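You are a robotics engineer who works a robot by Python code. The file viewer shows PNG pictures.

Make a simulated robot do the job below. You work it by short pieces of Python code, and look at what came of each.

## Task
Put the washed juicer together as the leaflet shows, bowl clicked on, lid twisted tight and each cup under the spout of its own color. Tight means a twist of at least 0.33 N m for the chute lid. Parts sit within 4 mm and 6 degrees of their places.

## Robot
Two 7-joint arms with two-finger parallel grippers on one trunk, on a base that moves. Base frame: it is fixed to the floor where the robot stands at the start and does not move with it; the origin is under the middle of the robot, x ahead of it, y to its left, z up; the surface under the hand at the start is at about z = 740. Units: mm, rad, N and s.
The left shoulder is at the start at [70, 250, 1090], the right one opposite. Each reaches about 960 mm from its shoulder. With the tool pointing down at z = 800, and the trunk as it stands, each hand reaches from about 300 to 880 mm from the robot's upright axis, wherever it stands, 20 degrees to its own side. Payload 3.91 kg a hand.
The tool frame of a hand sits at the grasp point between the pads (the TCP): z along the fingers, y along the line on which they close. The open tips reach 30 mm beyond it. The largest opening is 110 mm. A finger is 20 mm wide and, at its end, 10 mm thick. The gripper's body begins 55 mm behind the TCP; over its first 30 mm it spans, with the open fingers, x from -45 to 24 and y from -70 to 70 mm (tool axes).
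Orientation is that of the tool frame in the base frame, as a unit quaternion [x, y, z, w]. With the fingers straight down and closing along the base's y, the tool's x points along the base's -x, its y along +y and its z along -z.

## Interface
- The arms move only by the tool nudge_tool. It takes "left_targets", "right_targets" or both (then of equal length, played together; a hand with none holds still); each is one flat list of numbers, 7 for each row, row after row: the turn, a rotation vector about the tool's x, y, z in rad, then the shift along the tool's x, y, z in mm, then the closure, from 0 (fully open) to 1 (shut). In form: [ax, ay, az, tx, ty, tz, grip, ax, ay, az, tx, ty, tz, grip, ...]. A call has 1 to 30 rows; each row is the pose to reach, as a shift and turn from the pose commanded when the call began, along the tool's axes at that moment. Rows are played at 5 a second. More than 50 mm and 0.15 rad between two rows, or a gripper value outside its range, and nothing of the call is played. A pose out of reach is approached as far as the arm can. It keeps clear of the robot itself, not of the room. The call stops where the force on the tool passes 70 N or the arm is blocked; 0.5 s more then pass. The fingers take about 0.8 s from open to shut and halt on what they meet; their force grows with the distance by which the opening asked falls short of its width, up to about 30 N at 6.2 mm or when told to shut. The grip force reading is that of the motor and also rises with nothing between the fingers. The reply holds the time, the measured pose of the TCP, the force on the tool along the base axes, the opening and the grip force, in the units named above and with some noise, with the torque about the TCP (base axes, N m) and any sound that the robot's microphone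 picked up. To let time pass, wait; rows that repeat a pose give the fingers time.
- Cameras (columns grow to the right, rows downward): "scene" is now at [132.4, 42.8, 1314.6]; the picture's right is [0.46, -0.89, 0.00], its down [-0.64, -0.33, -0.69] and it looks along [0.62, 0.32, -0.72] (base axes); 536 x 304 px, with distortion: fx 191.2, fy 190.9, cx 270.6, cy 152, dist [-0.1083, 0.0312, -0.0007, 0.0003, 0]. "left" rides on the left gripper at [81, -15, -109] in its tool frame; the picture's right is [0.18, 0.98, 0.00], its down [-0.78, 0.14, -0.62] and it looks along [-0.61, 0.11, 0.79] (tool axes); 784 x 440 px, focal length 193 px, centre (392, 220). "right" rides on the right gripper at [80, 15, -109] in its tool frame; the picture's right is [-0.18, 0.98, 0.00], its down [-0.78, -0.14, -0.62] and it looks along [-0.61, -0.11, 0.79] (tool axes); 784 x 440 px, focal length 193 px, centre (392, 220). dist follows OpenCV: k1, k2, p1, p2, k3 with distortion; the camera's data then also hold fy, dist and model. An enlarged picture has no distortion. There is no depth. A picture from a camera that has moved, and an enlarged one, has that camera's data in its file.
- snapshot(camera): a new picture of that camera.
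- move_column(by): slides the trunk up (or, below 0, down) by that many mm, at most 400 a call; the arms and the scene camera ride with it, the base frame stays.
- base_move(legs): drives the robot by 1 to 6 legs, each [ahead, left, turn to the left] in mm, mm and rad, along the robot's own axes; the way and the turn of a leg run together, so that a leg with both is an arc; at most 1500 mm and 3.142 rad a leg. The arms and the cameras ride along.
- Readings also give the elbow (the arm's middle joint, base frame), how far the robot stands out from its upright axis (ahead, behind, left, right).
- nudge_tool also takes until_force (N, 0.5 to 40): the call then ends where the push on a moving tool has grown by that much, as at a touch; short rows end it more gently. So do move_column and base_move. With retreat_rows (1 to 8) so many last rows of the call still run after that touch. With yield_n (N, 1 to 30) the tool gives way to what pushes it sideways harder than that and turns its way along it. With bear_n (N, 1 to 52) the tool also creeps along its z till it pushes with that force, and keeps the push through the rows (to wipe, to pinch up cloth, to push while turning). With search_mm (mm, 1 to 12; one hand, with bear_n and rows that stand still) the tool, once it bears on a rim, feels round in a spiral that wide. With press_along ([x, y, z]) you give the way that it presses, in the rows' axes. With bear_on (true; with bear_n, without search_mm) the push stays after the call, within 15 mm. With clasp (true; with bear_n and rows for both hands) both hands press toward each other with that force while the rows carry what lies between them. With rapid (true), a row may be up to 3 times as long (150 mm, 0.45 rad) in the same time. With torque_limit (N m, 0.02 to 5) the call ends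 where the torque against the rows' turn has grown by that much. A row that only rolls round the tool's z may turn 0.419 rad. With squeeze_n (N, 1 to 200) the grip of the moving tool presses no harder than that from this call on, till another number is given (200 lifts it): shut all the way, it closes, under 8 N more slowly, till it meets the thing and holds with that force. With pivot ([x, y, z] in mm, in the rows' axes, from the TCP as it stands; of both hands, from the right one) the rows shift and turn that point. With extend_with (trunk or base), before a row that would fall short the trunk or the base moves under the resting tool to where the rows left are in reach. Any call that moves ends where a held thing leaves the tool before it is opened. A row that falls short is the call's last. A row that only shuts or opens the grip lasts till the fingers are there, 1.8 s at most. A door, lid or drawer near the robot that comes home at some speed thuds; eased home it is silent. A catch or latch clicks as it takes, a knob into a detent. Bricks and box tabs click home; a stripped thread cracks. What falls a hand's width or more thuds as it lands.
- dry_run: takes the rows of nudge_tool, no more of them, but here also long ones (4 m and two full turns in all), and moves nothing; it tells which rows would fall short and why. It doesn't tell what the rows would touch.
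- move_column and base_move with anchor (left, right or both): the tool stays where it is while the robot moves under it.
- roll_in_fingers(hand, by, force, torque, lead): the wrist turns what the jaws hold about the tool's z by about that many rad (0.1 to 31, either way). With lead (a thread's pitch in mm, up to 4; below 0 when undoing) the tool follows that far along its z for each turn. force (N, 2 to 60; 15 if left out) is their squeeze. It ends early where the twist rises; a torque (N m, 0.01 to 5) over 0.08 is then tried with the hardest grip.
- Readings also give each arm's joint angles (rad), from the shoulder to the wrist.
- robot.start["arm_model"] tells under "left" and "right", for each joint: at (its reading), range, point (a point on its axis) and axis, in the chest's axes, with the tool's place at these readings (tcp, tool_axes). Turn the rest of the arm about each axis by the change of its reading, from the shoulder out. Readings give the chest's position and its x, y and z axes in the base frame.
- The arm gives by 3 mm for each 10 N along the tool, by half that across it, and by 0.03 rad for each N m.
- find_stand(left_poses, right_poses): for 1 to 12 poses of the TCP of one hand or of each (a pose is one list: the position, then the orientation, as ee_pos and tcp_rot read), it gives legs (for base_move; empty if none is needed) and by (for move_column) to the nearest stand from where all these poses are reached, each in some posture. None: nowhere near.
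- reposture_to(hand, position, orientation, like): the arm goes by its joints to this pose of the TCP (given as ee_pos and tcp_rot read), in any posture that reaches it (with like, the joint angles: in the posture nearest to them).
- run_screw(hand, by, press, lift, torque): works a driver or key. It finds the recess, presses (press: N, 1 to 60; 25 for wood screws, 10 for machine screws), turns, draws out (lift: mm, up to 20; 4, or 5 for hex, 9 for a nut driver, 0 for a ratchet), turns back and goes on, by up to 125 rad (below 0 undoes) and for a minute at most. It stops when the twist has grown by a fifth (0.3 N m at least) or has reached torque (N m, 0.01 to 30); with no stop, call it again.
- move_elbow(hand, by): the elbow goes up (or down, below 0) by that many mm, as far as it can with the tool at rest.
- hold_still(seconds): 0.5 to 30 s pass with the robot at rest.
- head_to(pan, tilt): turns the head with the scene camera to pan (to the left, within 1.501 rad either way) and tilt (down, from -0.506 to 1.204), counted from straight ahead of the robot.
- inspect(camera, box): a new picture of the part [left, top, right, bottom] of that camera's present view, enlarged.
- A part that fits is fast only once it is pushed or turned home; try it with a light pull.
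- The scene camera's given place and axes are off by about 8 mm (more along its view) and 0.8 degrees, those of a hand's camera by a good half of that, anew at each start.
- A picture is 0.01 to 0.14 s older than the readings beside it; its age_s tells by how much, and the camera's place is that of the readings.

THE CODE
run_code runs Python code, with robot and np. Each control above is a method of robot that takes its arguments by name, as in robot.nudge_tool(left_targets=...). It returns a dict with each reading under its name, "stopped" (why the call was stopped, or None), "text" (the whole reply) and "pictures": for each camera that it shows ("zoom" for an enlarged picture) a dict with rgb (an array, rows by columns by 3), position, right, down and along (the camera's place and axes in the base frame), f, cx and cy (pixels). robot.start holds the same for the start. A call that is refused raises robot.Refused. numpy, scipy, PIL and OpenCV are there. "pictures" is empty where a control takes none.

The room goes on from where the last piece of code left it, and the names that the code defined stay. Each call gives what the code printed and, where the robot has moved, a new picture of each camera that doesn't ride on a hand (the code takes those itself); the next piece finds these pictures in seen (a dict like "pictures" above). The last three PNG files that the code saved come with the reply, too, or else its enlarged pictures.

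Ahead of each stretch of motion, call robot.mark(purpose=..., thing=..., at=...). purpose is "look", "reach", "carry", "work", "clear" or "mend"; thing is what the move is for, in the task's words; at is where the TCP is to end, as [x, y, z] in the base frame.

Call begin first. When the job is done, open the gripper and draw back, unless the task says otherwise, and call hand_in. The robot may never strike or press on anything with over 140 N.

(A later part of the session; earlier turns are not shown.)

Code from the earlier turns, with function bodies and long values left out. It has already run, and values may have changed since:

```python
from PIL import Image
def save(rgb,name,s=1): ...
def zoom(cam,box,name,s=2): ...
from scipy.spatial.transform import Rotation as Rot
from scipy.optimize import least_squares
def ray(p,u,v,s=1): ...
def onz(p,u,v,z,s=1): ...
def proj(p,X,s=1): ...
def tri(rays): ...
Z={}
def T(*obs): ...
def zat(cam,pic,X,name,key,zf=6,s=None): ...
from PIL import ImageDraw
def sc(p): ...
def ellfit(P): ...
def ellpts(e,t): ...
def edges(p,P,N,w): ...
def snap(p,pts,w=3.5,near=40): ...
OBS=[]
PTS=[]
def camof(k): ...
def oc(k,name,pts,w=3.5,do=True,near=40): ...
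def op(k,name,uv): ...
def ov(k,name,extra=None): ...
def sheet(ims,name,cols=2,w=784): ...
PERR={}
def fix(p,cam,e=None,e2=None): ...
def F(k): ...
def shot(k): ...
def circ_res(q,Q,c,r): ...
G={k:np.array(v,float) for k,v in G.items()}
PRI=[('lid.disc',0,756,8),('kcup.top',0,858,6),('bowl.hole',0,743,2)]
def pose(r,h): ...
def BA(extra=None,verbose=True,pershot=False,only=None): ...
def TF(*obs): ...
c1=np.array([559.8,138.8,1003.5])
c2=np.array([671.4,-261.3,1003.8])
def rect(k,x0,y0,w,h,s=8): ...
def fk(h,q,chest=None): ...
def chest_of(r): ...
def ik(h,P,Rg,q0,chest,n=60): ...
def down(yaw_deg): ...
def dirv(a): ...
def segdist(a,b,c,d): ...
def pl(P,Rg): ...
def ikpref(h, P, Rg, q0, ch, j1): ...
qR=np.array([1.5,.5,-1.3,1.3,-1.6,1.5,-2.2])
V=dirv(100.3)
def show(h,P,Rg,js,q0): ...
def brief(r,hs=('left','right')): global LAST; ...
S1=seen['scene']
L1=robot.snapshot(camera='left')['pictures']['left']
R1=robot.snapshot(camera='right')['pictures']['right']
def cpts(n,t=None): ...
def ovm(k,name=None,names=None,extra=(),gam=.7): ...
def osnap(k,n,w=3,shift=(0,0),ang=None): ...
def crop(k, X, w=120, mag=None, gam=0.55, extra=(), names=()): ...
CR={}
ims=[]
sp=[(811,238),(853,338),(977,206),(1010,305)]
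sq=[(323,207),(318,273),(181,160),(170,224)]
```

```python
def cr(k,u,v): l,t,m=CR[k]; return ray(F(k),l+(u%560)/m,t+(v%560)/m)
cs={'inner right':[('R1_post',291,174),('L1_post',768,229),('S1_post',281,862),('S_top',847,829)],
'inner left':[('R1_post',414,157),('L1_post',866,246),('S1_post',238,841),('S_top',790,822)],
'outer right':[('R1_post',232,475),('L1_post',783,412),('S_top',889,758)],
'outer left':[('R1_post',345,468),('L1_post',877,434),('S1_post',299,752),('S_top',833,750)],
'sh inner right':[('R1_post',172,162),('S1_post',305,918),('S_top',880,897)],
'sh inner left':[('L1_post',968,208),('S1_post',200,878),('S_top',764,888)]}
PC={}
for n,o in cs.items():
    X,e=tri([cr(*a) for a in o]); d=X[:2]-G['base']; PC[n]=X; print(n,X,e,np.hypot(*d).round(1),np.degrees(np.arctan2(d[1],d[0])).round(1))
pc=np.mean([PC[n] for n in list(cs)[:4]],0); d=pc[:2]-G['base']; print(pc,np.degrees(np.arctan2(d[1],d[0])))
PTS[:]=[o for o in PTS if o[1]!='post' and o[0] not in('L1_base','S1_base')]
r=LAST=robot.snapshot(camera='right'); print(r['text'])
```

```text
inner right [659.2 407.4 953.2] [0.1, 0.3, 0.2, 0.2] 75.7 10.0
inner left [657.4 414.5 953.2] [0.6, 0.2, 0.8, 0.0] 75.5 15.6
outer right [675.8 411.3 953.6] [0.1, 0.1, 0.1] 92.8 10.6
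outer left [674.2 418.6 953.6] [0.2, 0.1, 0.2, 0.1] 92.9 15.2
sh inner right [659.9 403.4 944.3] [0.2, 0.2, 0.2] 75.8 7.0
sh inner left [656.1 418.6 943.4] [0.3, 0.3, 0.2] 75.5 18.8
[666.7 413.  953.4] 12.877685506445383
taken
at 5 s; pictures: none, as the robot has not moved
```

```python
from scipy.spatial.transform import Slerp
LAST=robot.start
CUR={'left':(np.array([420.9,597.9,1292.6]),Rot.from_quat([-0.159,0.987,-0.001,-0.001])),'right':(np.array([728.9,214.5,1298.5]),Rot.from_quat([-0.159,0.987,-0.001,-0.001]))}
GRIP={'left':0.,'right':0.}
QJ={'left':np.array([0.108,1.897,0.23,2.037,2.018,-1.712,0.518]),'right':np.array([1.689,0.22,-1.199,1.473,-1.489,1.976,-1.85])}
CH=(np.array([185.2,33.1,1289.5]),np.array([[0.9492,0.3146,-0.0032],[-0.3146,0.9492,-0.0017],[0.0025,0.0026,1.0]]).T)
def upd(r,hs=None):
    global CH
    for h in CUR:
        if h+'_ee_pos' in r: CUR[h]=pose(r,h); QJ[h]=np.array(r[h+'_joint angles'])
    CH=chest_of(r); brief(r,hs or ('left','right')); return r
def g_of(mm): return float(np.clip(1-mm/110.,0,1))
def traj(h,wps,v=42,w=.13,blend=60,n=None,ease=(2,3),start=None):
    P0,R0=start or CUR[h]; Ps=[P0];Rs=[R0];Gs=[GRIP[h]]
    for wp in wps:
        wp=list(wp)+[None]*(3-len(wp))
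        Ps.append(np.array(wp[0],float)); Rs.append(wp[1] if wp[1] is not None else Rs[-1]); Gs.append(wp[2] if wp[2] is not None else Gs[-1])
    Ps=np.array(Ps); m=len(Ps)-1; L=np.linalg.norm(np.diff(Ps,axis=0),axis=1)
    t=np.linspace(0,m,m*200+1); X=np.stack([np.interp(t,np.arange(m+1),Ps[:,i]) for i in range(3)],1)
    bl=np.broadcast_to(blend,(max(m-1,1),))
    for j in range(1,m):
        a=min(bl[j-1]/max(L[j-1],1e-6),.5 if j>1 else .8); b=min(bl[j-1]/max(L[j],1e-6),.5 if j<m-1 else .8)
        A=Ps[j]+(Ps[j-1]-Ps[j])*a; B=Ps[j]+(Ps[j+1]-Ps[j])*b; k=(t>=j-a)&(t<=j+b); s=((t[k]-(j-a))/(a+b+1e-9))[:,None]
        X[k]=(1-s)**2*A+2*s*(1-s)*Ps[j]+s**2*B
    sl=Slerp(np.arange(m+1),Rot.concatenate(Rs)); RR=sl(t)
    c=np.r_[0,np.cumsum(np.maximum(np.linalg.norm(np.diff(X,axis=0),axis=1)/v,(RR[:-1].inv()*RR[1:]).magnitude()/w)+1e-9)]
    def prof(N): 
        i=np.arange(N); return np.minimum(1,np.minimum((i+1)/(ease[0]+1),(N-i)/(ease[1]+1)))
    N=n or next(N for N in range(1,200) if prof(N).sum()>=c[-1])
    u=np.cumsum(prof(N)); tt=np.minimum(np.interp(u/u[-1]*c[-1],c,t),m)
    return [(np.array([np.interp(a,t,X[:,i]) for i in range(3)]),sl(a),float(np.interp(a,np.arange(m+1),Gs))) for a in tt]
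def rows(h,tr,ref=None):
    P0,R0=ref or CUR[h]; out=[]
    for P,Rm,g in tr: out+=list((R0.inv()*Rm).as_rotvec())+list(R0.inv().apply(P-P0))+[g]
    return [float(x) for x in out]
def play(trs,**kw):
    a={h+'_targets':rows(h,tr) for h,tr in trs.items()}
    r=robot.nudge_tool(**a,**kw)
    for h,tr in trs.items(): GRIP[h]=tr[-1][2]
    return upd(r,list(trs))
def go(h,wps,kw=None,**k): return play({h:traj(h,wps,**k)},**(kw or {}))
def dry(h,tr): 
    r=robot.dry_run(**{h+'_targets':rows(h,tr)}); print(len(tr),'rows;',r['text']); return r
def sim(h,tr,q=None,step=3):
    q=QJ[h] if q is None else q
    for i,(P,Rm,g) in enumerate(tr):
        q,e,pts=ik(h,P,Rm,q,CH)
        if i%step==0 or i==len(tr)-1: print(i,P,round(e,1),q.round(2).tolist(),pts[3],'v',round(pts[3]@V),'leaf',round(segdist(pts[3],pts[5],c1,c2)))
    return q
YB=6
gb=np.r_[G['bowl'],0]+68*dirv(YB-90)
tr=traj('right',[(gb+[-10,20,1120],down(YB),g_of(60)),(gb+[0,0,905],None,g_of(40))],blend=150)
dry('right',tr); q=sim('right',tr)
sim('right',[(gb+[0,0,825],down(YB),0)],q)
ch=CH; ba=np.r_[G['base'],0]
show('right',gb+[0,0,825],down(YB),(.8,1.0,1.2,1.4),qR)
show('right',ba+68*dirv(YB-93.4)+[0,0,980],down(YB-3.4),(1.0,1.3,1.6),qR)
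```

```text
18 rows; every row is in reach
0 [ 732.4  202.6 1293. ] 0.0 [1.67, 0.25, -1.2, 1.49, -1.49, 1.97, -1.86] [ 722.2 -137.7 1337.8] v -265 leaf 344
3 [ 760.6  107.1 1249.2] 0.0 [1.58, 0.49, -1.2, 1.68, -1.51, 1.95, -1.88] [ 724.6 -234.9 1302. ] v -361 leaf 304
6 [ 792.4   -0.4 1199.9] 0.0 [1.48, 0.76, -1.19, 1.8, -1.56, 1.9, -1.99] [ 697.1 -338.  1271.1] v -457 leaf 279
9 [ 823.1 -103.7 1142.6] 0.0 [1.37, 0.99, -1.2, 1.82, -1.63, 1.8, -2.14] [ 649.1 -420.4 1250.9] v -530 leaf 280
12 [ 844.6 -172.1 1045.2] 0.0 [1.21, 1.11, -1.25, 1.77, -1.72, 1.6, -2.3] [ 611.8 -460.2 1228.3] v -562 leaf 241
15 [ 852.4 -191.6  935.4] 0.0 [1.06, 1.09, -1.32, 1.66, -1.82, 1.39, -2.37] [ 605.2 -458.1 1197. ] v -559 leaf 175
17 [ 853.8 -194.4  905. ] 0.0 [1.03, 1.08, -1.34, 1.62, -1.84, 1.33, -2.38] [ 605.7 -453.9 1186.7] v -555 leaf 157
0 [ 853.8 -194.4  825. ] 0.0 [0.93, 1.0, -1.38, 1.49, -1.89, 1.2, -2.41] [ 609.5 -435.2 1155.1] v -537 leaf 112
right [ 853.8 -194.4  825. ] 0.0 [0.8, 0.98, -1.18, 1.49, -1.96, 1.28, -2.44] [ 596.1 -434.8 1129.3] v -534 leaf 100 227
right [ 853.8 -194.4  825. ] 0.0 [1.0, 1.01, -1.47, 1.49, -1.85, 1.16, -2.4] [ 615.7 -434.3 1166.8] v -537 leaf 117 244
right [ 853.8 -194.4  825. ] 0.0 [1.2, 1.0, -1.77, 1.49, -1.75, 1.05, -2.37] [ 634.2 -427.  1202.1] v -533 leaf 130 260
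right [ 853.8 -194.4  825. ] 0.0 [1.4, 0.96, -2.07, 1.49, -1.63, 0.92, -2.35] [ 653.8 -411.5 1239. ] v -522 leaf 144 277
right [587.7 326.3 980. ] 0.0 [1.0, -0.08, -1.26, 1.52, -2.18, 1.85, -1.45] [ 631.8  -30.6 1080.5] v -143 leaf 80 80
right [587.7 326.3 980. ] 0.0 [1.3, -0.03, -1.59, 1.52, -1.84, 1.55, -1.31] [ 681.7  -31.9 1182.8] v -153 leaf 188 192
right [587.7 326.3 980. ] 0.0 [1.6, -0.09, -1.92, 1.52, -1.52, 1.22, -1.27] [ 686.8   -8.3 1294.7] v -131 leaf 229 291
at 5 s; pictures: scene
```

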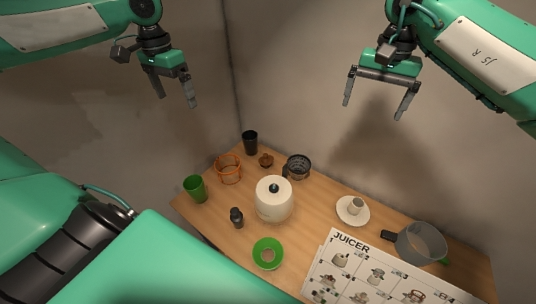

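```python
robot.mark(purpose='reach',thing='bowl',at=[float(gb[0]),float(gb[1]),825])
r=play({'right':tr}); print(r['pictures'].keys())
R2=robot.snapshot(camera='right')['pictures']['right']; Z['R2']=R2
ovm('R2','a.png')
zat('right',R2,[847,-140,820],None,'R2_bowl',2.2); ovm('R2_bowl','b.png')
print('leaf',segdist(*fk('right',QJ['right'],CH)[2][[3,5]],c1,c2))
```

```text
right p [ 855.  -194.5  907.6] yaw 6.1 z [-0.002, -0.0, -1.0] F [-0.5, -0.8, 0.5] T [0.01, 0.03, -0.02] gap 40.3 0.0 
    q [1.28, 1.09, -1.69, 1.62, -1.73, 1.2, -2.35] elbow [621.9, -451.3, 1234.2]
stopped None t 10.0 chest [185.8, 30.7, 1293.7] {"right joints allow a turn about the tool's z of": [5.411, -0.524]}
dict_keys([])
leaf 174.99729572894
at 10 s; pictures: scene, a.png, b.png
```

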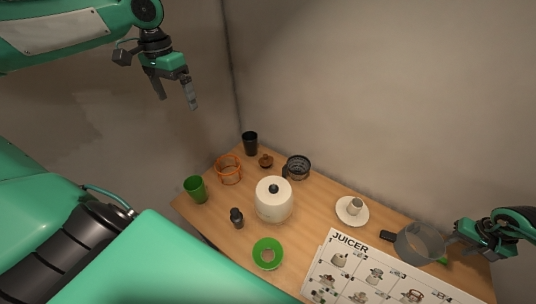

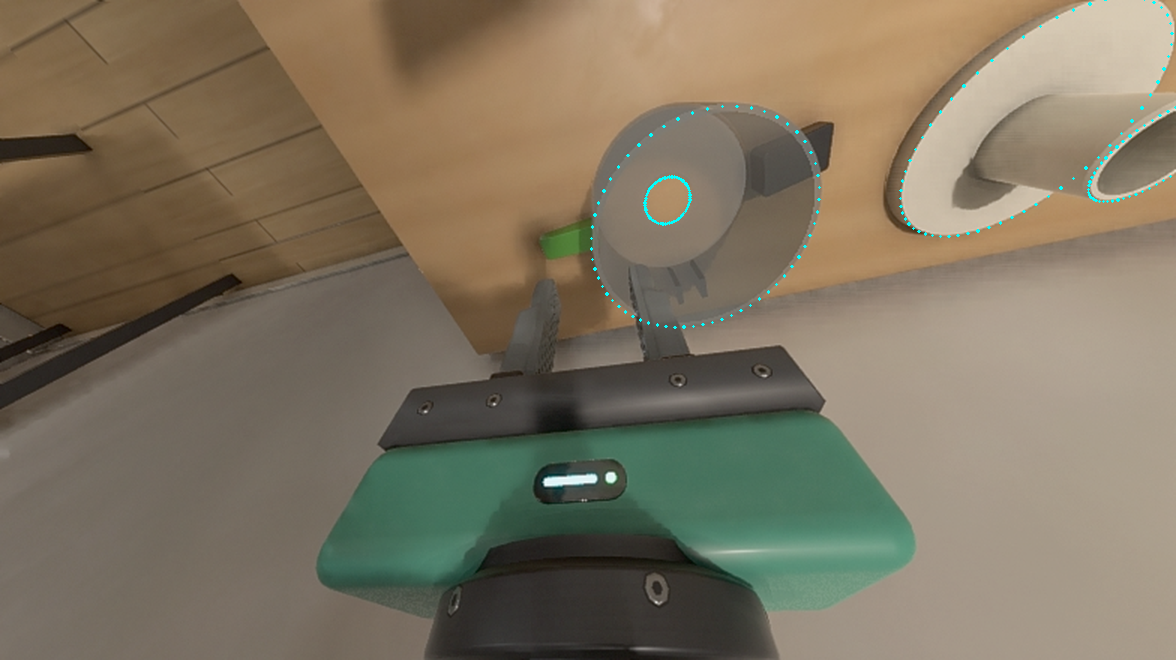

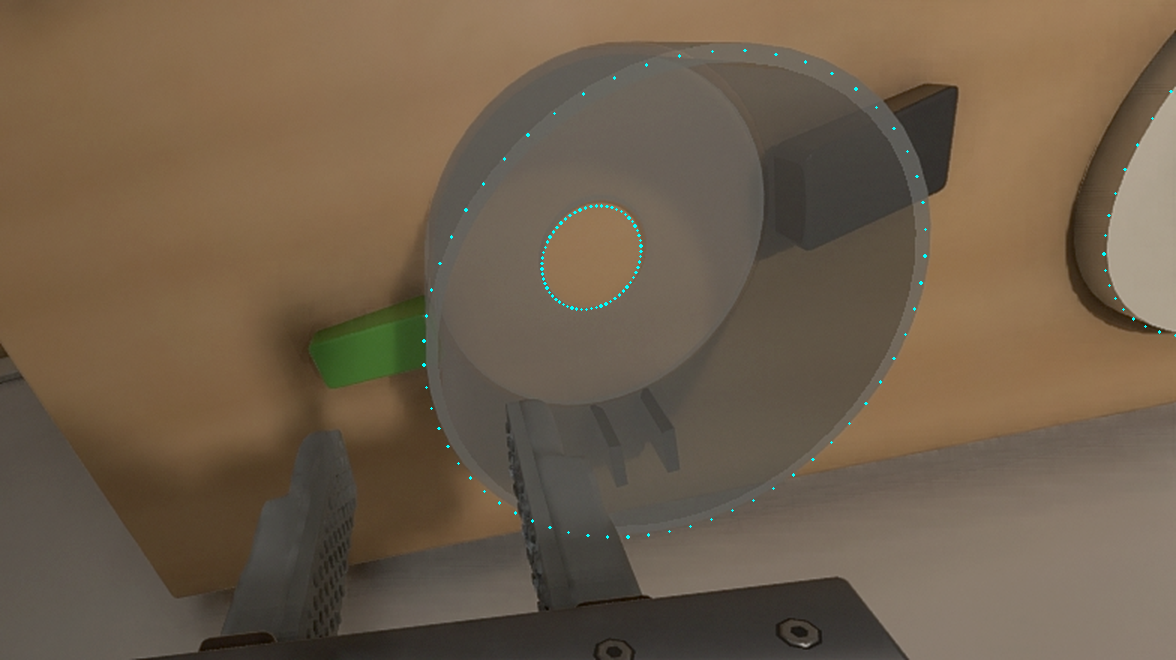

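```python
oc('R2_bowl','bowl.top',[(427,330),(445,245),(500,155),(580,90),(660,54),(745,43),(830,63),(900,125),(929,220),(915,325),(860,415),(780,484),(700,520),(650,531),(470,467),(437,410)],3)
G['bowl.in']=np.array([838,66.])
oc('R2_bowl','bowl.in',[(439,330),(457,250),(510,165),(585,102),(660,68),(735,60),(820,78),(887,135),(915,222),(903,320),(850,407),(775,472),(700,508),(650,519),(478,458),(448,405)],2.5)
osnap('R2_bowl','bowl.hole',3)
zat('right',R2,[817,110,790],None,'R2_lid',2.6); osnap('R2_lid','lid.disc',5,ang=(-150,-20))
def ex(x,idx): return np.array([(x[idx['bowl.in']][0]-x[idx['bowl.top']][0])/.1])
BA(ex,pershot=True)
ov('R2_bowl','a.png');ov('R2_lid','b.png')
for k,v in PERR.items(): print(k[0],np.array(k[1:4]),v)
```

```text
abc [ 9.6 55.9 30.2] +- [0.1 0.3 0.7]
aug [730.1 600.3] +- [0.6 0.5]
aug.top [822.   12.9] +- [1.2 0.1]
base [584.1 394.1] +- [0.5 0.3]
base.top [894.4  69.1] +- [1.1 0.1]
bowl [ 845.4 -126.2] +- [0.7 0.3]
bowl.hole [741.6  20.1] +- [1.2 0.1]
bowl.in [838.8  66. ] +- [1.1 0.1]
bowl.top [838.9  69.5] +- [1.1 0.1]
cage [556.  682.7] +- [0.6 0.5]
cage.top [829.7  64.7] +- [1.2 0.1]
fun [425.1 263.7] +- [0.5 0.3]
fun.hole [759.9  23.4] +- [1.2 0.1]
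fun.top [784.8  58. ] +- [1.1 0.1]
gcup [374.  671.8] +- [0.5 0.5]
gcup.top [864.3  42.9] +- [1.2 0.1]
kcup [740.4 732.2] +- [0.7 0.6]
kcup.top [865.2  42.8] +- [1.2 0.1]
lid [815.8 133.6] +- [0.6 0.3]
lid.disc [755.4  74. ] +- [1.1 0.1]
lid.top [824.3  26. ] +- [1.1 0.1]
ptop [424.9 442.2 864.1] +- [0.6 0.4 1.4]
sieve [798.9 440.8] +- [0.6 0.4]
sieve.top [833.3  58.4] +- [1.1 0.1]
tip [584.  394.  928.1] +- [0.5 0.3 1.1]
scene [ 4.8 -3.2 -9.  -1.  -8.5  5.8] +- [0.7 0.7 0.8 1.1 1.  0.8]
left [-5.3  1.9  2.7  8.4 -2.9  8. ] +- [0.2 0.5 0.9 1.2 1.1 1. ]
right [-4.7  0.5 -4.4 -6.3  0.5 -7.1] +- [0.2 0.5 1.  1.  0.9 0.8]
[('S_top', 'base.top', 0.23), ('L_top', 'base.top', 0.19), ('R_top', 'base.top', 0.19), ('S_fun', 'fun.top', 0.08), ('L_fun', 'fun.top', 0.25), ('S_fun', 'fun.hole', 0.21), ('L_fun', 'fun.hole', 0.23), ('S_cage', 'cage.top', 0.07), ('L_cage', 'cage.top', 0.26), ('S_top', 'sieve.top', 0.11), ('R_sieve', 'sieve.top', 0.2), ('L_gcup', 'gcup.top', 0.25), ('Rbowl', 'bowl.top', 0.16), ('Rbowl', 'bowl.hole', 0.44), ('Rlid', 'lid.top', 0.18), ('Rlid', 'lid.disc', 0.17), ('Sback', 'kcup.top', 1.14), ('S1_bowl', 'bowl.top', 0.14), ('S1_lid', 'lid.disc', 0.21), ('S1_base', 'base.top', 0.13), ('S1_aug', 'cage.top', 0.18), ('R1_lid', 'lid.disc', 0.22), ('R1_base', 'base.top', 0.19), ('R1_bowl', 'bowl.top', 0.22), ('L1_base', 'base.top', 0.16), ('L1_cage', 'cage.top', 0.58), ('L1_gcup', 'gcup.top', 0.22), ('L1_lid', 'lid.disc', 0.17), ('R1_aug', 'kcup.top', 0.32), ('L1_aug', 'kcup.top', 0.28), ('R1_sieve', 'sieve.top', 0.17), ('S1_base', 'sieve.top', 0.15), ('R1_aug', 'aug.top', 0.16), ('L1_aug', 'aug.top', 0.23), ('S1_aug', 'aug.top', 0.22), ('R2_bowl', 'bowl.top', 0.32), ('R2_bowl', 'bowl.in', 0.29), ('R2_bowl', 'bowl.hole', 0.53), ('R2_lid', 'lid.disc', 0.2), ('S_top',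 'tip', array([0.2, 0.6])), ('L_top', 'tip', array([0.2, 0.5])), ('R_top', 'tip', array([-0.1,  0.3])), ('S_push', 'ptop', array([-0.8,  0.7])), ('L_push', 'ptop', array([-0.2,  0.4])), ('R1_base', 'tip', array([0.5, 0.2])), ('L_fm', array([0.4, 1.8])), ('L_fm', array([-0.6, -0.1])), ('L_fp', array([-0.2, -2. ])), ('L_fp', array([0.4, 0.8])), ('R_fm', array([0.1, 1.7])), ('R_fm', array([-0.1,  0. ])), ('R_fp', array([-0.5, -1.6])), ('R_fp', array([-0. , -0.3])), ('S_fleft', array([-0.3,  0.6])), ('S_fleft', array([-0.1, -0. ])), ('S_fright', array([0.1, 0.8])), ('S_fright', array([ 0.1, -0. ])), ('S_fright', array([ 0. , -0.6]))]
L [ 324.  450. 1200.] [ 0.1  0.2 -0.2  0.1  0.   0.8]
L [ 350.  560. 1400.] [-0.2 -0.4  0.1 -0.1  0.5 -2. ]
R [ 498.   20. 1210.] [-0.2  0.2  0.2 -0.9 -0.8  0.5]
R [ 650.  204. 1410.] [-0.1  0.1 -0.1  0.4  0.2 -1. ]
S [ 132.   43. 1315.] [-0.1 -0.1  0.2  0.1  0.1 -0. ]
S [ 295.  112. 1514.] [ 0.2  0.1 -0.1  0.2 -0.2 -0.2]
R [ 773. -188. 1017.] [ 0.4 -0.2  0.1  0.8  0.4  0.1]
at 10 s; pictures: a.png, b.png
```

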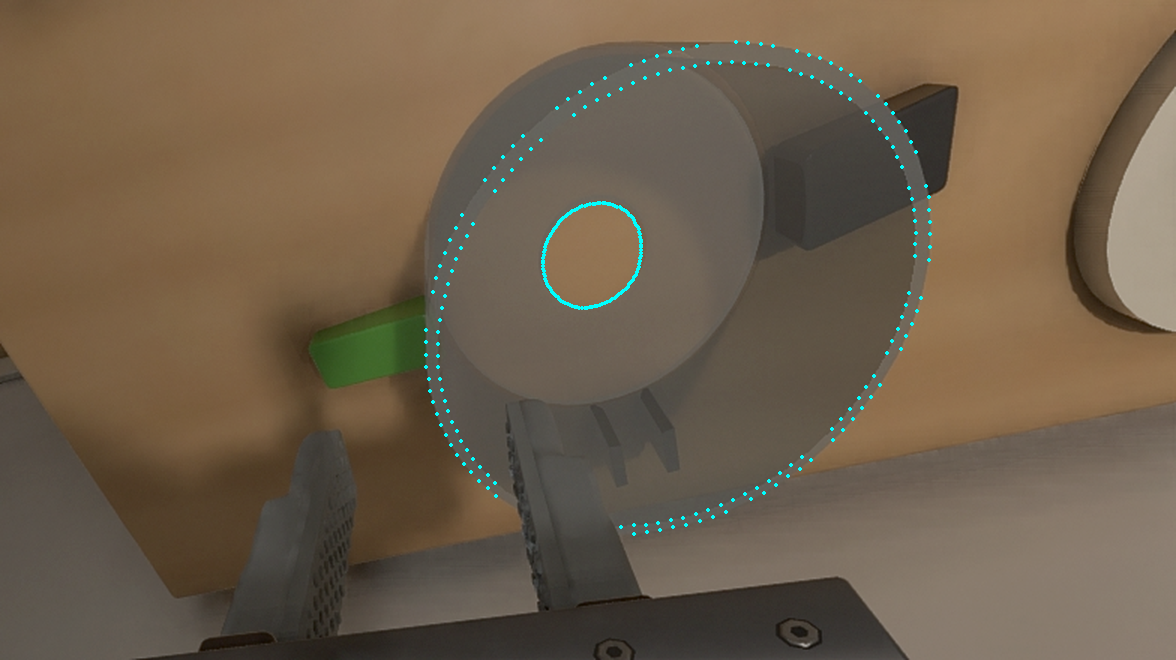

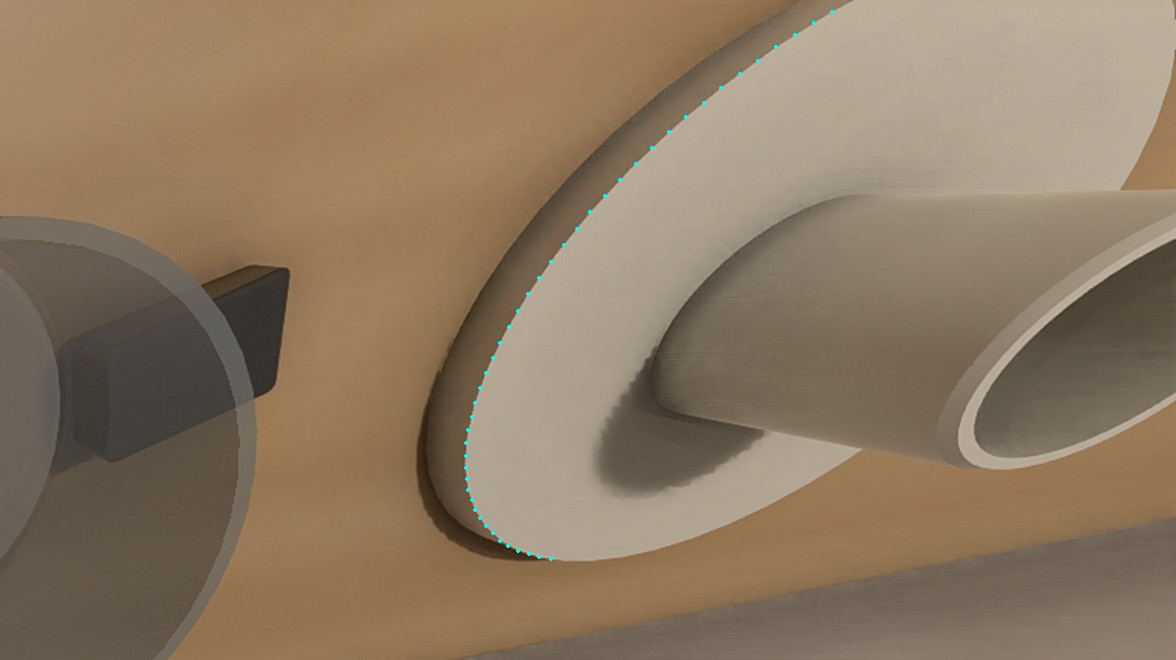

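```python
gb=np.r_[G['bowl'],0]+67.4*dirv(YB-90)
tr=traj('right',[(gb+[0,0,824],down(YB),g_of(26))],v=25,ease=(1,2))
tr+=[(tr[-1][0],tr[-1][1],1.0)]
r=play({'right':tr})
R3=robot.snapshot(camera='right')['pictures']['right']; Z['R3']=R3
ovm('R3','a.png')
print('leaf',segdist(*fk('right',QJ['right'],CH)[2][[3,5]],c1,c2))
```

```text
right p [ 853.  -195.8  822. ] yaw 6.1 z [0.002, -0.002, -1.0] F [0.1, 0.3, 0.1] T [0.02, 0.06, 0.06] gap 3.7 30.0 
    q [1.15, 1.0, -1.72, 1.49, -1.78, 1.06, -2.37] elbow [629.8, -430.1, 1196.3]
stopped None t 11.9 chest [185.9, 30.7, 1293.7] {"right joints allow a turn about the tool's z of": [5.411, -0.524]}
leaf 126.19054267895696
at 12 s; pictures: scene, a.png
```

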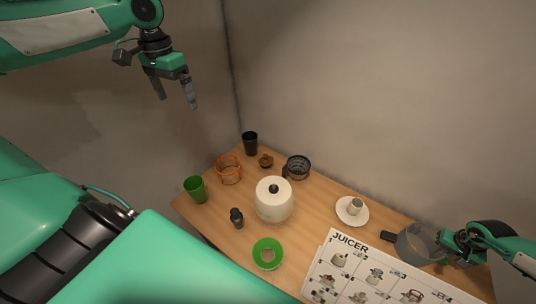

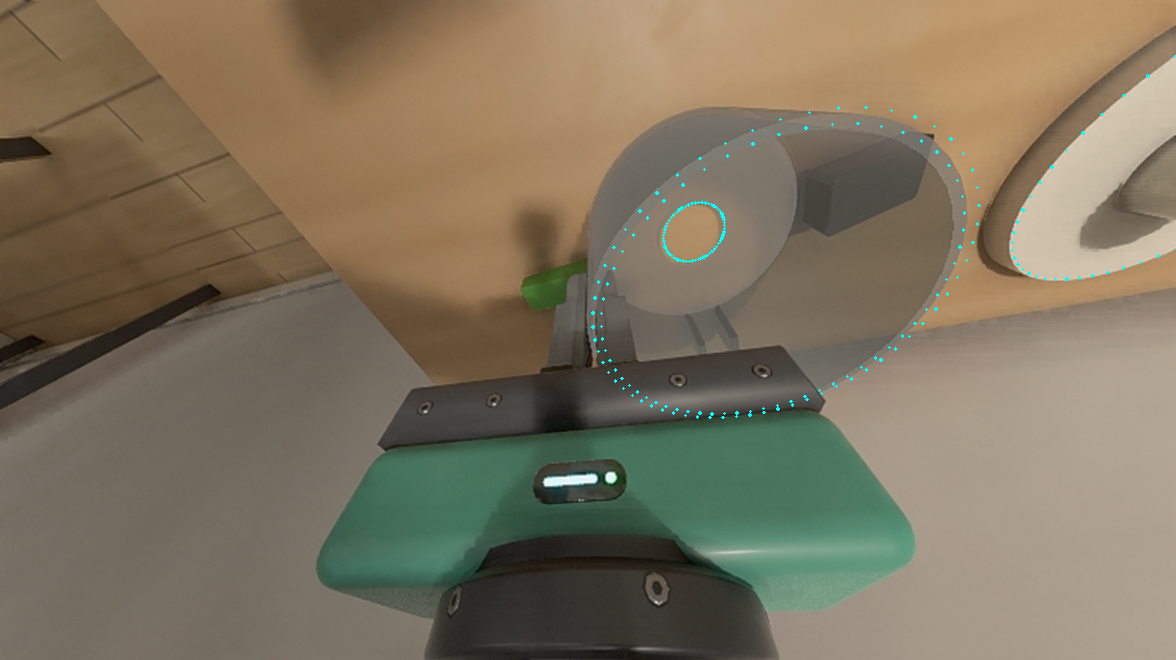

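```python
ba=np.r_[G['base'],0]; YP=YB-3.4
pb=ba+67.4*dirv(YP-90)
robot.mark(purpose='carry',thing='bowl',at=[float(pb[0]),float(pb[1]),977])
p0=CUR['right'][0]
tr=traj('right',[(p0+[-3,5,160],None),([780,60,1075],down(4)),(pb+[0,0,1075],down(YP)),(pb+[0,0,1052],down(YP))],v=36,blend=[100,150,25],ease=(3,4))
dry('right',tr); sim('right',tr)
r=play({'right':tr})
R4=robot.snapshot(camera='right')['pictures']['right']; Z['R4']=R4
ovm('R4','a.png',['base.top'])
```

```text
25 rows; every row is in reach
0 [ 852.8 -195.5  830.7] 0.0 [1.16, 1.01, -1.71, 1.5, -1.78, 1.08, -2.37] [ 630.9 -432.1 1199.8] v -538 leaf 131
3 [ 850.9 -191.2  909.3] 0.0 [1.28, 1.08, -1.68, 1.63, -1.74, 1.22, -2.34] [ 622.6 -451.5 1231.3] v -556 leaf 174
6 [ 835.5 -138.8  995.5] 0.0 [1.4, 1.06, -1.63, 1.76, -1.7, 1.39, -2.2] [ 634.8 -442.1 1255.7] v -548 leaf 226
9 [ 809.2  -45.7 1035.5] 0.0 [1.46, 0.89, -1.6, 1.82, -1.67, 1.48, -1.98] [ 673.2 -388.3 1262.6] v -502 leaf 250
12 [ 771.8   48.8 1061.4] 0.0 [1.49, 0.69, -1.58, 1.82, -1.65, 1.53, -1.77] [ 706.7 -315.6 1268. ] v -437 leaf 266
15 [ 720.8  139.6 1073.6] 0.0 [1.51, 0.48, -1.57, 1.8, -1.63, 1.56, -1.57] [ 725.5 -230.9 1270.1] v -357 leaf 273
18 [ 660.4  225.4 1075. ] 0.0 [1.51, 0.25, -1.57, 1.73, -1.64, 1.57, -1.4] [ 724.9 -139.4 1268.2] v -267 leaf 278
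21 [ 603.   304.8 1075. ] 0.0 [1.5, 0.02, -1.57, 1.6, -1.64, 1.57, -1.29] [ 703.9  -51.7 1266.6] v -177 leaf 276
24 [ 587.1  326.7 1052. ] 0.0 [1.47, -0.04, -1.6, 1.55, -1.67, 1.54, -1.27] [ 693.4  -28.1 1254.1] v -152 leaf 257
right p [ 586.5  327.  1055.8] yaw 2.9 z [-0.0, 0.006, -1.0] F [-0.1, 0.4, -2.5] T [-0.16, -0.01, -0.03] gap 3.7 29.9 
    q [1.47, -0.03, -1.6, 1.58, -1.68, 1.54, -1.26] elbow [695.2, -29.3, 1263.1]
stopped None t 17.9 chest [185.1, 32.9, 1299.5] {"right joints allow a turn about the tool's z of": [4.363, -1.745]}
at 18 s; pictures: scene, a.png
```

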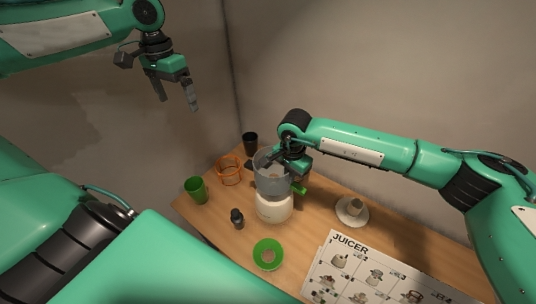

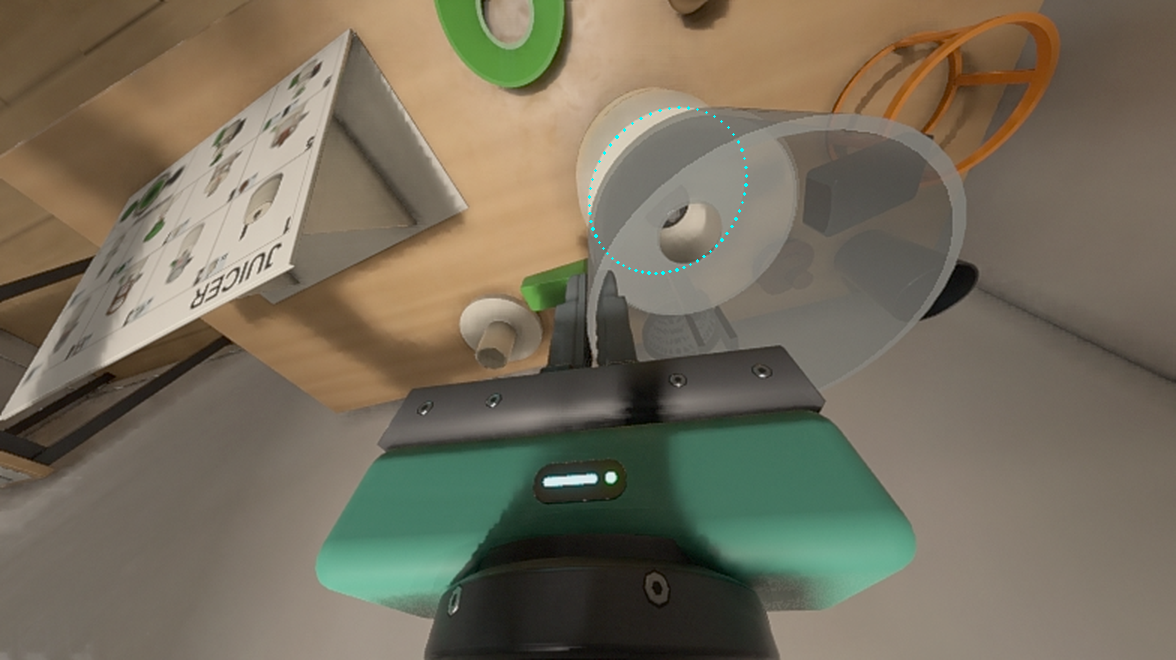

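```python
S2=seen['scene']
def circ3(c,Rm,h,r,t=None):
    t=np.linspace(0,2*np.pi,60,endpoint=False) if t is None else t
    return np.array(c)+Rm.apply(np.c_[r*np.cos(t),r*np.sin(t),h+0*t])
def tq(q,c,Rm):  # camera expressed in the part frame
    o=dict(q); Ri=Rm.inv(); o['position']=Ri.apply(q['position']-c)
    for a in ('right','down','along'): o[a]=Ri.apply(q[a])
    return o
def fitpart(obs,c0,free={},tilt=True,prior=None):
    # obs: (key, points, h, r); h or r may be names in free
    fn=list(free); qs={k:F(k) for k,*_ in obs}
    def res(x,det=False):
        Rm=Rot.from_rotvec([x[3]/1000,x[4]/1000,0]); val=lambda a: x[5+fn.index(a)] if isinstance(a,str) else a; out=[]
        for k,Q,h,r in obs:
            e=circ_res(tq(qs[k],x[:3],Rm),Q,np.array([0,0,val(h)]),val(r)); out.append(np.sqrt(np.mean(e**2)) if det else e/.4*np.sqrt(min(1,10/len(e))))
        if det: return np.round(out,2).tolist()
        out.append(x[3:5]/(50 if tilt else .01))
        if prior: out.append(prior(x))
        return np.concatenate(out)
    s=least_squares(res,np.r_[c0,0,0,[free[a] for a in fn]],loss='soft_l1',f_scale=2); sd=np.sqrt(np.diag(np.linalg.pinv(s.jac.T@s.jac)))
    print('c',s.x[:3],'+-',sd[:3],'tilt mrad',s.x[3:5],'+-',sd[3:5],{a:(round(s.x[5+i],1),round(sd[5+i],1)) for i,a in enumerate(fn)},res(s.x,True))
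    return s.x[:3],Rot.from_rotvec([s.x[3]/1000,s.x[4]/1000,0])
def msnap(k,c,Rm,h,r,w=3,ang=(0,348),shift=(0,0)):
    P=proj(F(k),circ3(c,Rm,h,r,np.radians(np.linspace(ang[0],ang[1],30))),sc(Z[k]))+np.array(shift)
    return snap(Z[k],P,w)
def dots(k,Qs,name=None,extra=(),gam=.7):
    im=ovm(k,None,[],extra,gam); d=ImageDraw.Draw(im)
    for Q in Qs:
        for q in Q*sc(Z[k]): d.ellipse([q[0]-1.5,q[1]-1.5,q[0]+1.5,q[1]+1.5],fill=(255,60,0))
    if name: im.save(name)
    return im
I3=Rot.identity()
cb=CUR['right'][0]+67.4*dirv(92.9)+[0,0,-82]
r=robot.inspect(camera='right',box=[380,60,660,270]); Z['R4_b']=r['pictures']['zoom']
r=robot.inspect(camera='right',box=[400,125,530,245]); Z['R4_f']=r['pictures']['zoom']
zat('scene',S2,[590,390,990],None,'S2_b',4.2)
ex_=[circ3(cb,I3,99,69.5),circ3(cb,I3,2,20),circ3(cb,I3,0,69.5)]
dots('R4_b',[],'a.png',ex_);dots('R4_f',[],'b.png',[np.array(list(PC.values()))],gam=1);dots('S2_b',[],'c.png',ex_)
```

```text
at 18 s; pictures: a.png, b.png, c.png
```

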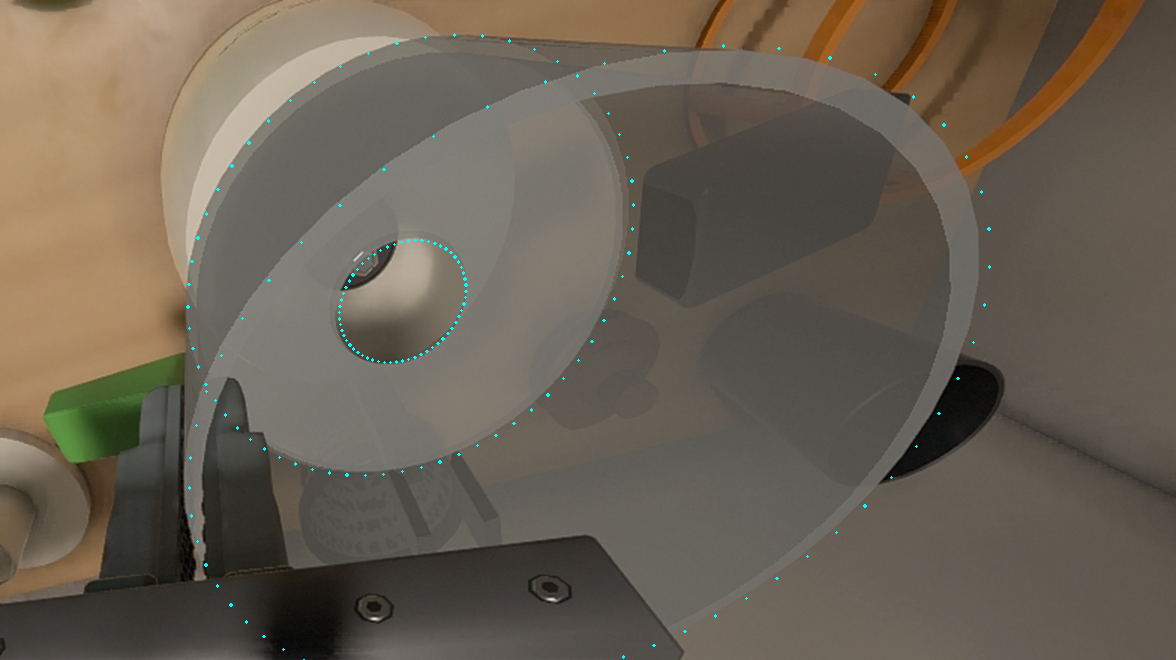

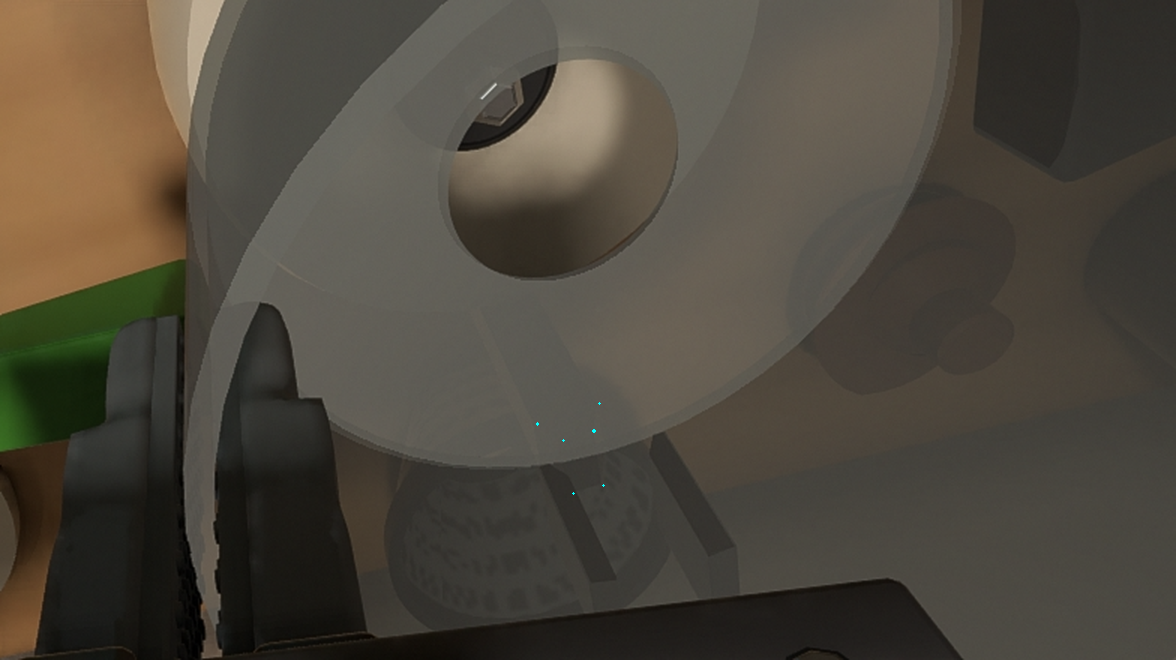

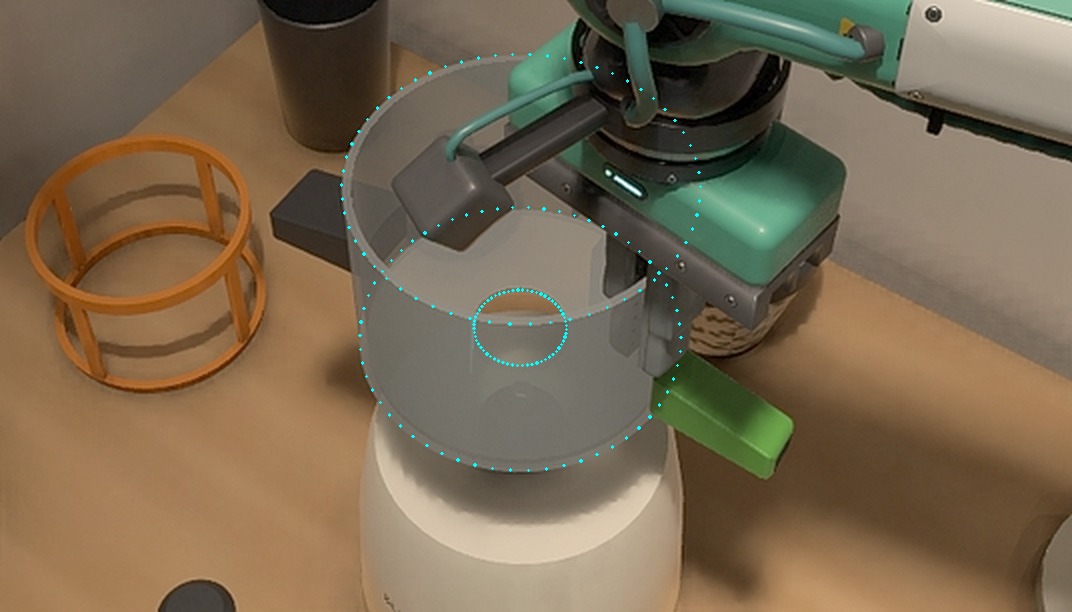

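```python
Qo=snap(Z['R4_b'],[(186,455),(215,352),(290,245),(400,152),(540,82),(700,49),(830,60),(930,125),(978,240),(955,370),(880,485),(780,570),(690,620)],3)
Qi=snap(Z['R4_b'],[(600,96),(660,85),(730,84),(820,98),(900,150),(948,240),(935,350),(870,470),(770,560),(690,605)],4)
Qh=snap(Z['R4_f'],[(448,190),(458,145),(490,100),(540,68),(590,59),(645,76),(675,125),(670,185),(620,247),(540,277),(475,255)],3)
Qs=msnap('S2_b',cb+[0,0,-1.5],I3,99,69.5,2.5,ang=(95,255))
Qb=snap(Z['S2_b'],[(362,355),(380,400),(420,442),(470,465),(520,471),(580,463),(630,438)],2)
dots('R4_b',[Qo,Qi],'a.png');dots('R4_f',[Qh],'b.png');dots('S2_b',[Qs,Qb],'c.png')
cB,RB=fitpart([('R4_b',Qo,'H',69.5),('R4_b',Qi,'H',66),('R4_f',Qh,0,'rh'),('S2_b',Qs,'H',69.5),('S2_b',Qb,0,69.5)],cb,{'H':99,'rh':20})
cB,RB=fitpart([('R4_b',Qo,98.5,69.5),('R4_f',Qh,0,'rh'),('S2_b',Qs,98.5,69.5)],cb,{'rh':20})
# fork: inner faces where they meet the wall (top corners)
def oncyl(k,u,v,c,r):
    o,d=ray(F(k),u,v,sc(Z[k])); a=d[:2]@d[:2]; b=2*(o[:2]-c[:2])@d[:2]; cc=np.sum((o[:2]-c[:2])**2)-r*r
    t=(-b+np.sqrt(b*b-4*a*cc))/(2*a); X=o+t*d; return X,round(float(np.degrees(np.arctan2(X[1]-c[1],X[0]-c[0]))),1)
for uv in [(589,582),(617,578),(707,556),(736,545)]: print(oncyl('R4_f',*uv,cB,69.5))
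print('tip seen',onz(F('R4_f'),499,103,G['tip'][2],1.5),G['tip'])
```

```text
c [583.5 394.1 974.6] +- [0.1 0.1 0.3] tilt mrad [ 4.9 -0.2] +- [0.7 1.3] {'H': (np.float64(97.3), np.float64(0.3)), 'rh': (np.float64(20.9), np.float64(0.0))} [0.49, 0.33, 0.4, 0.86, 1.13]
c [584.1 394.5 973.3] +- [0.1 0.1 0.1] tilt mrad [ 5.9 -6.4] +- [0.8 0.7] {'rh': (np.float64(21.0), np.float64(0.0))} [0.9, 0.32, 0.79]
(array([ 653.6,  396.3, 1010.4]), 1.5)
(array([ 653.3,  401.7, 1010.3]), 6.0)
(array([ 649.4,  418.5, 1010.5]), 20.2)
(array([ 647.2,  423.6, 1010.4]), 24.8)
tip seen [584.  393.2 928.1] [584.  394.  928.1]
at 18 s; pictures: a.png, b.png, c.png
```

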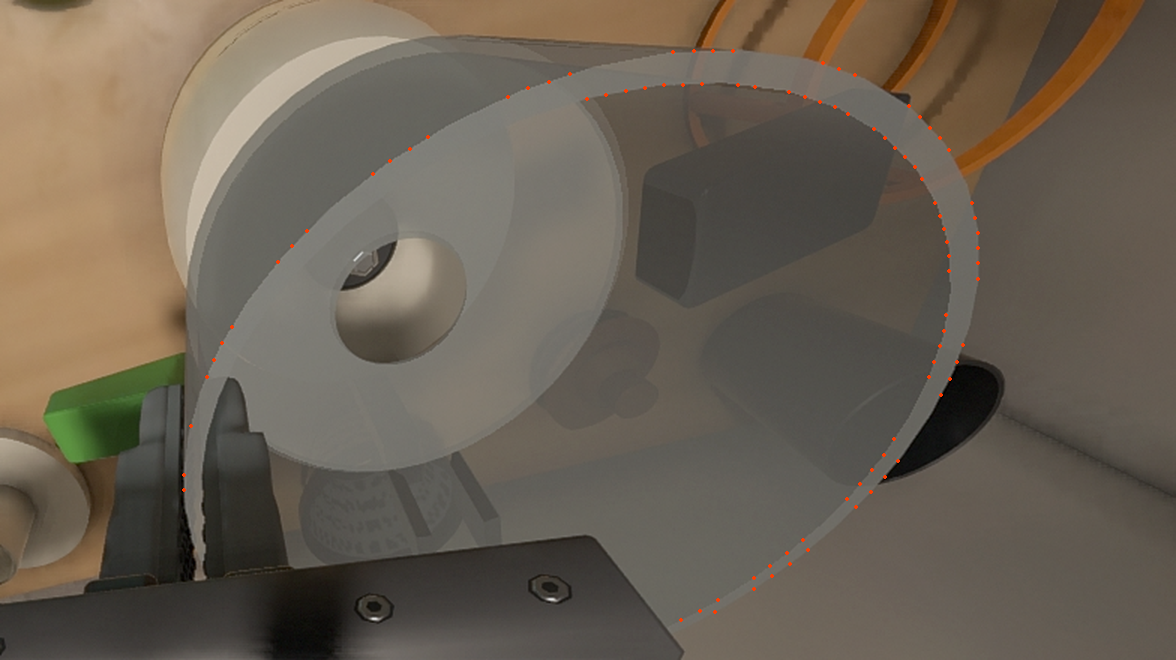

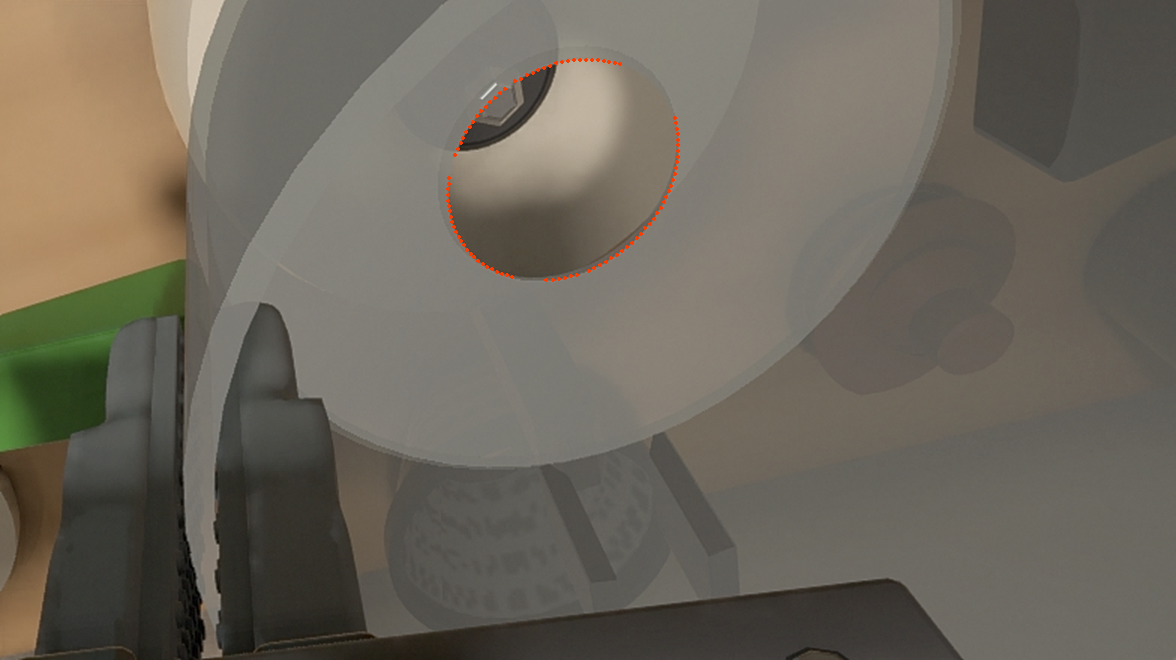

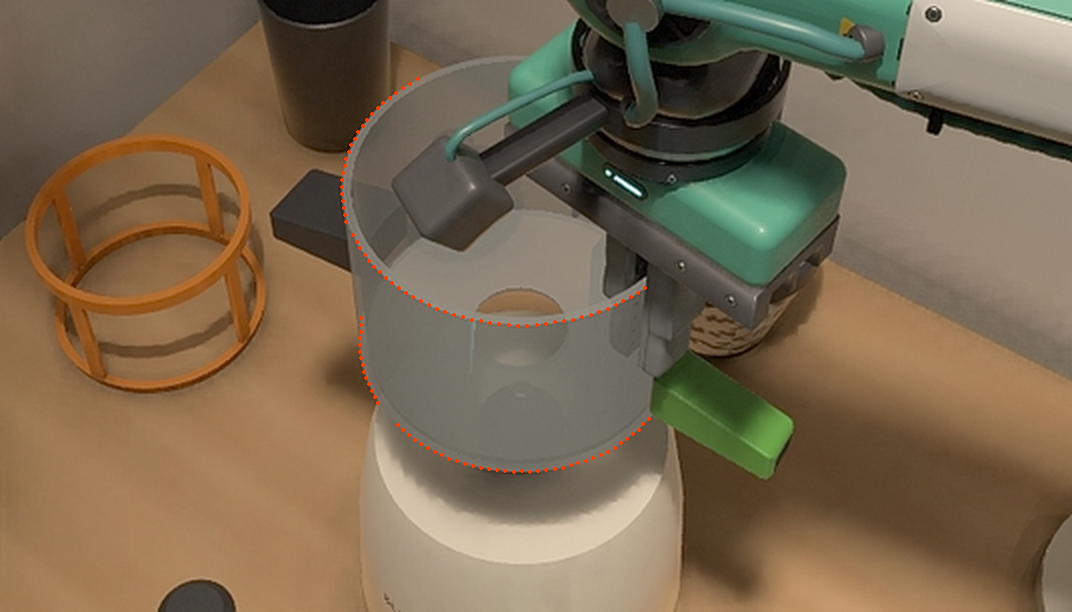

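```python
p0,R0=CUR['right']
relB=(R0.inv().apply(np.array([583.8,394.3,974.])-p0))
Rt=down(2.75)
def tcp_for(c,Rt,rel): return np.array(c,float)-Rt.apply(rel)
Pt=tcp_for([584.0,393.7,907],Rt,relB); print(Pt)
r=go('right',[(Pt,Rt)],v=8,ease=(1,2),kw=dict(until_force=6))
print('bowl',CUR['right'][0]+CUR['right'][1].apply(relB))
r=robot.inspect(camera='right',box=[400,125,530,245]); Z['R5_f']=r['pictures']['zoom']; dots('R5_f',[],'b.png',[np.array(list(PC.values())),G['tip']],gam=1)
```

```text
[586.6 326.9 989.2]
right p [588.9 327.2 987.9] yaw 2.2 z [0.0, -0.006, -1.0] F [-0.3, 0.3, -2.9] T [-0.2, 0.03, 0.04] gap 3.7 29.9 
    q [1.39, -0.04, -1.69, 1.52, -1.75, 1.46, -1.27] elbow [688.8, -26.8, 1223.4]
stopped None t 21.2 chest [185.0, 32.9, 1299.5] {"right joints allow a turn about the tool's z of": [4.538, -1.745]}
bowl [587.  393.5 905.3]
at 21 s; pictures: scene, b.png
```

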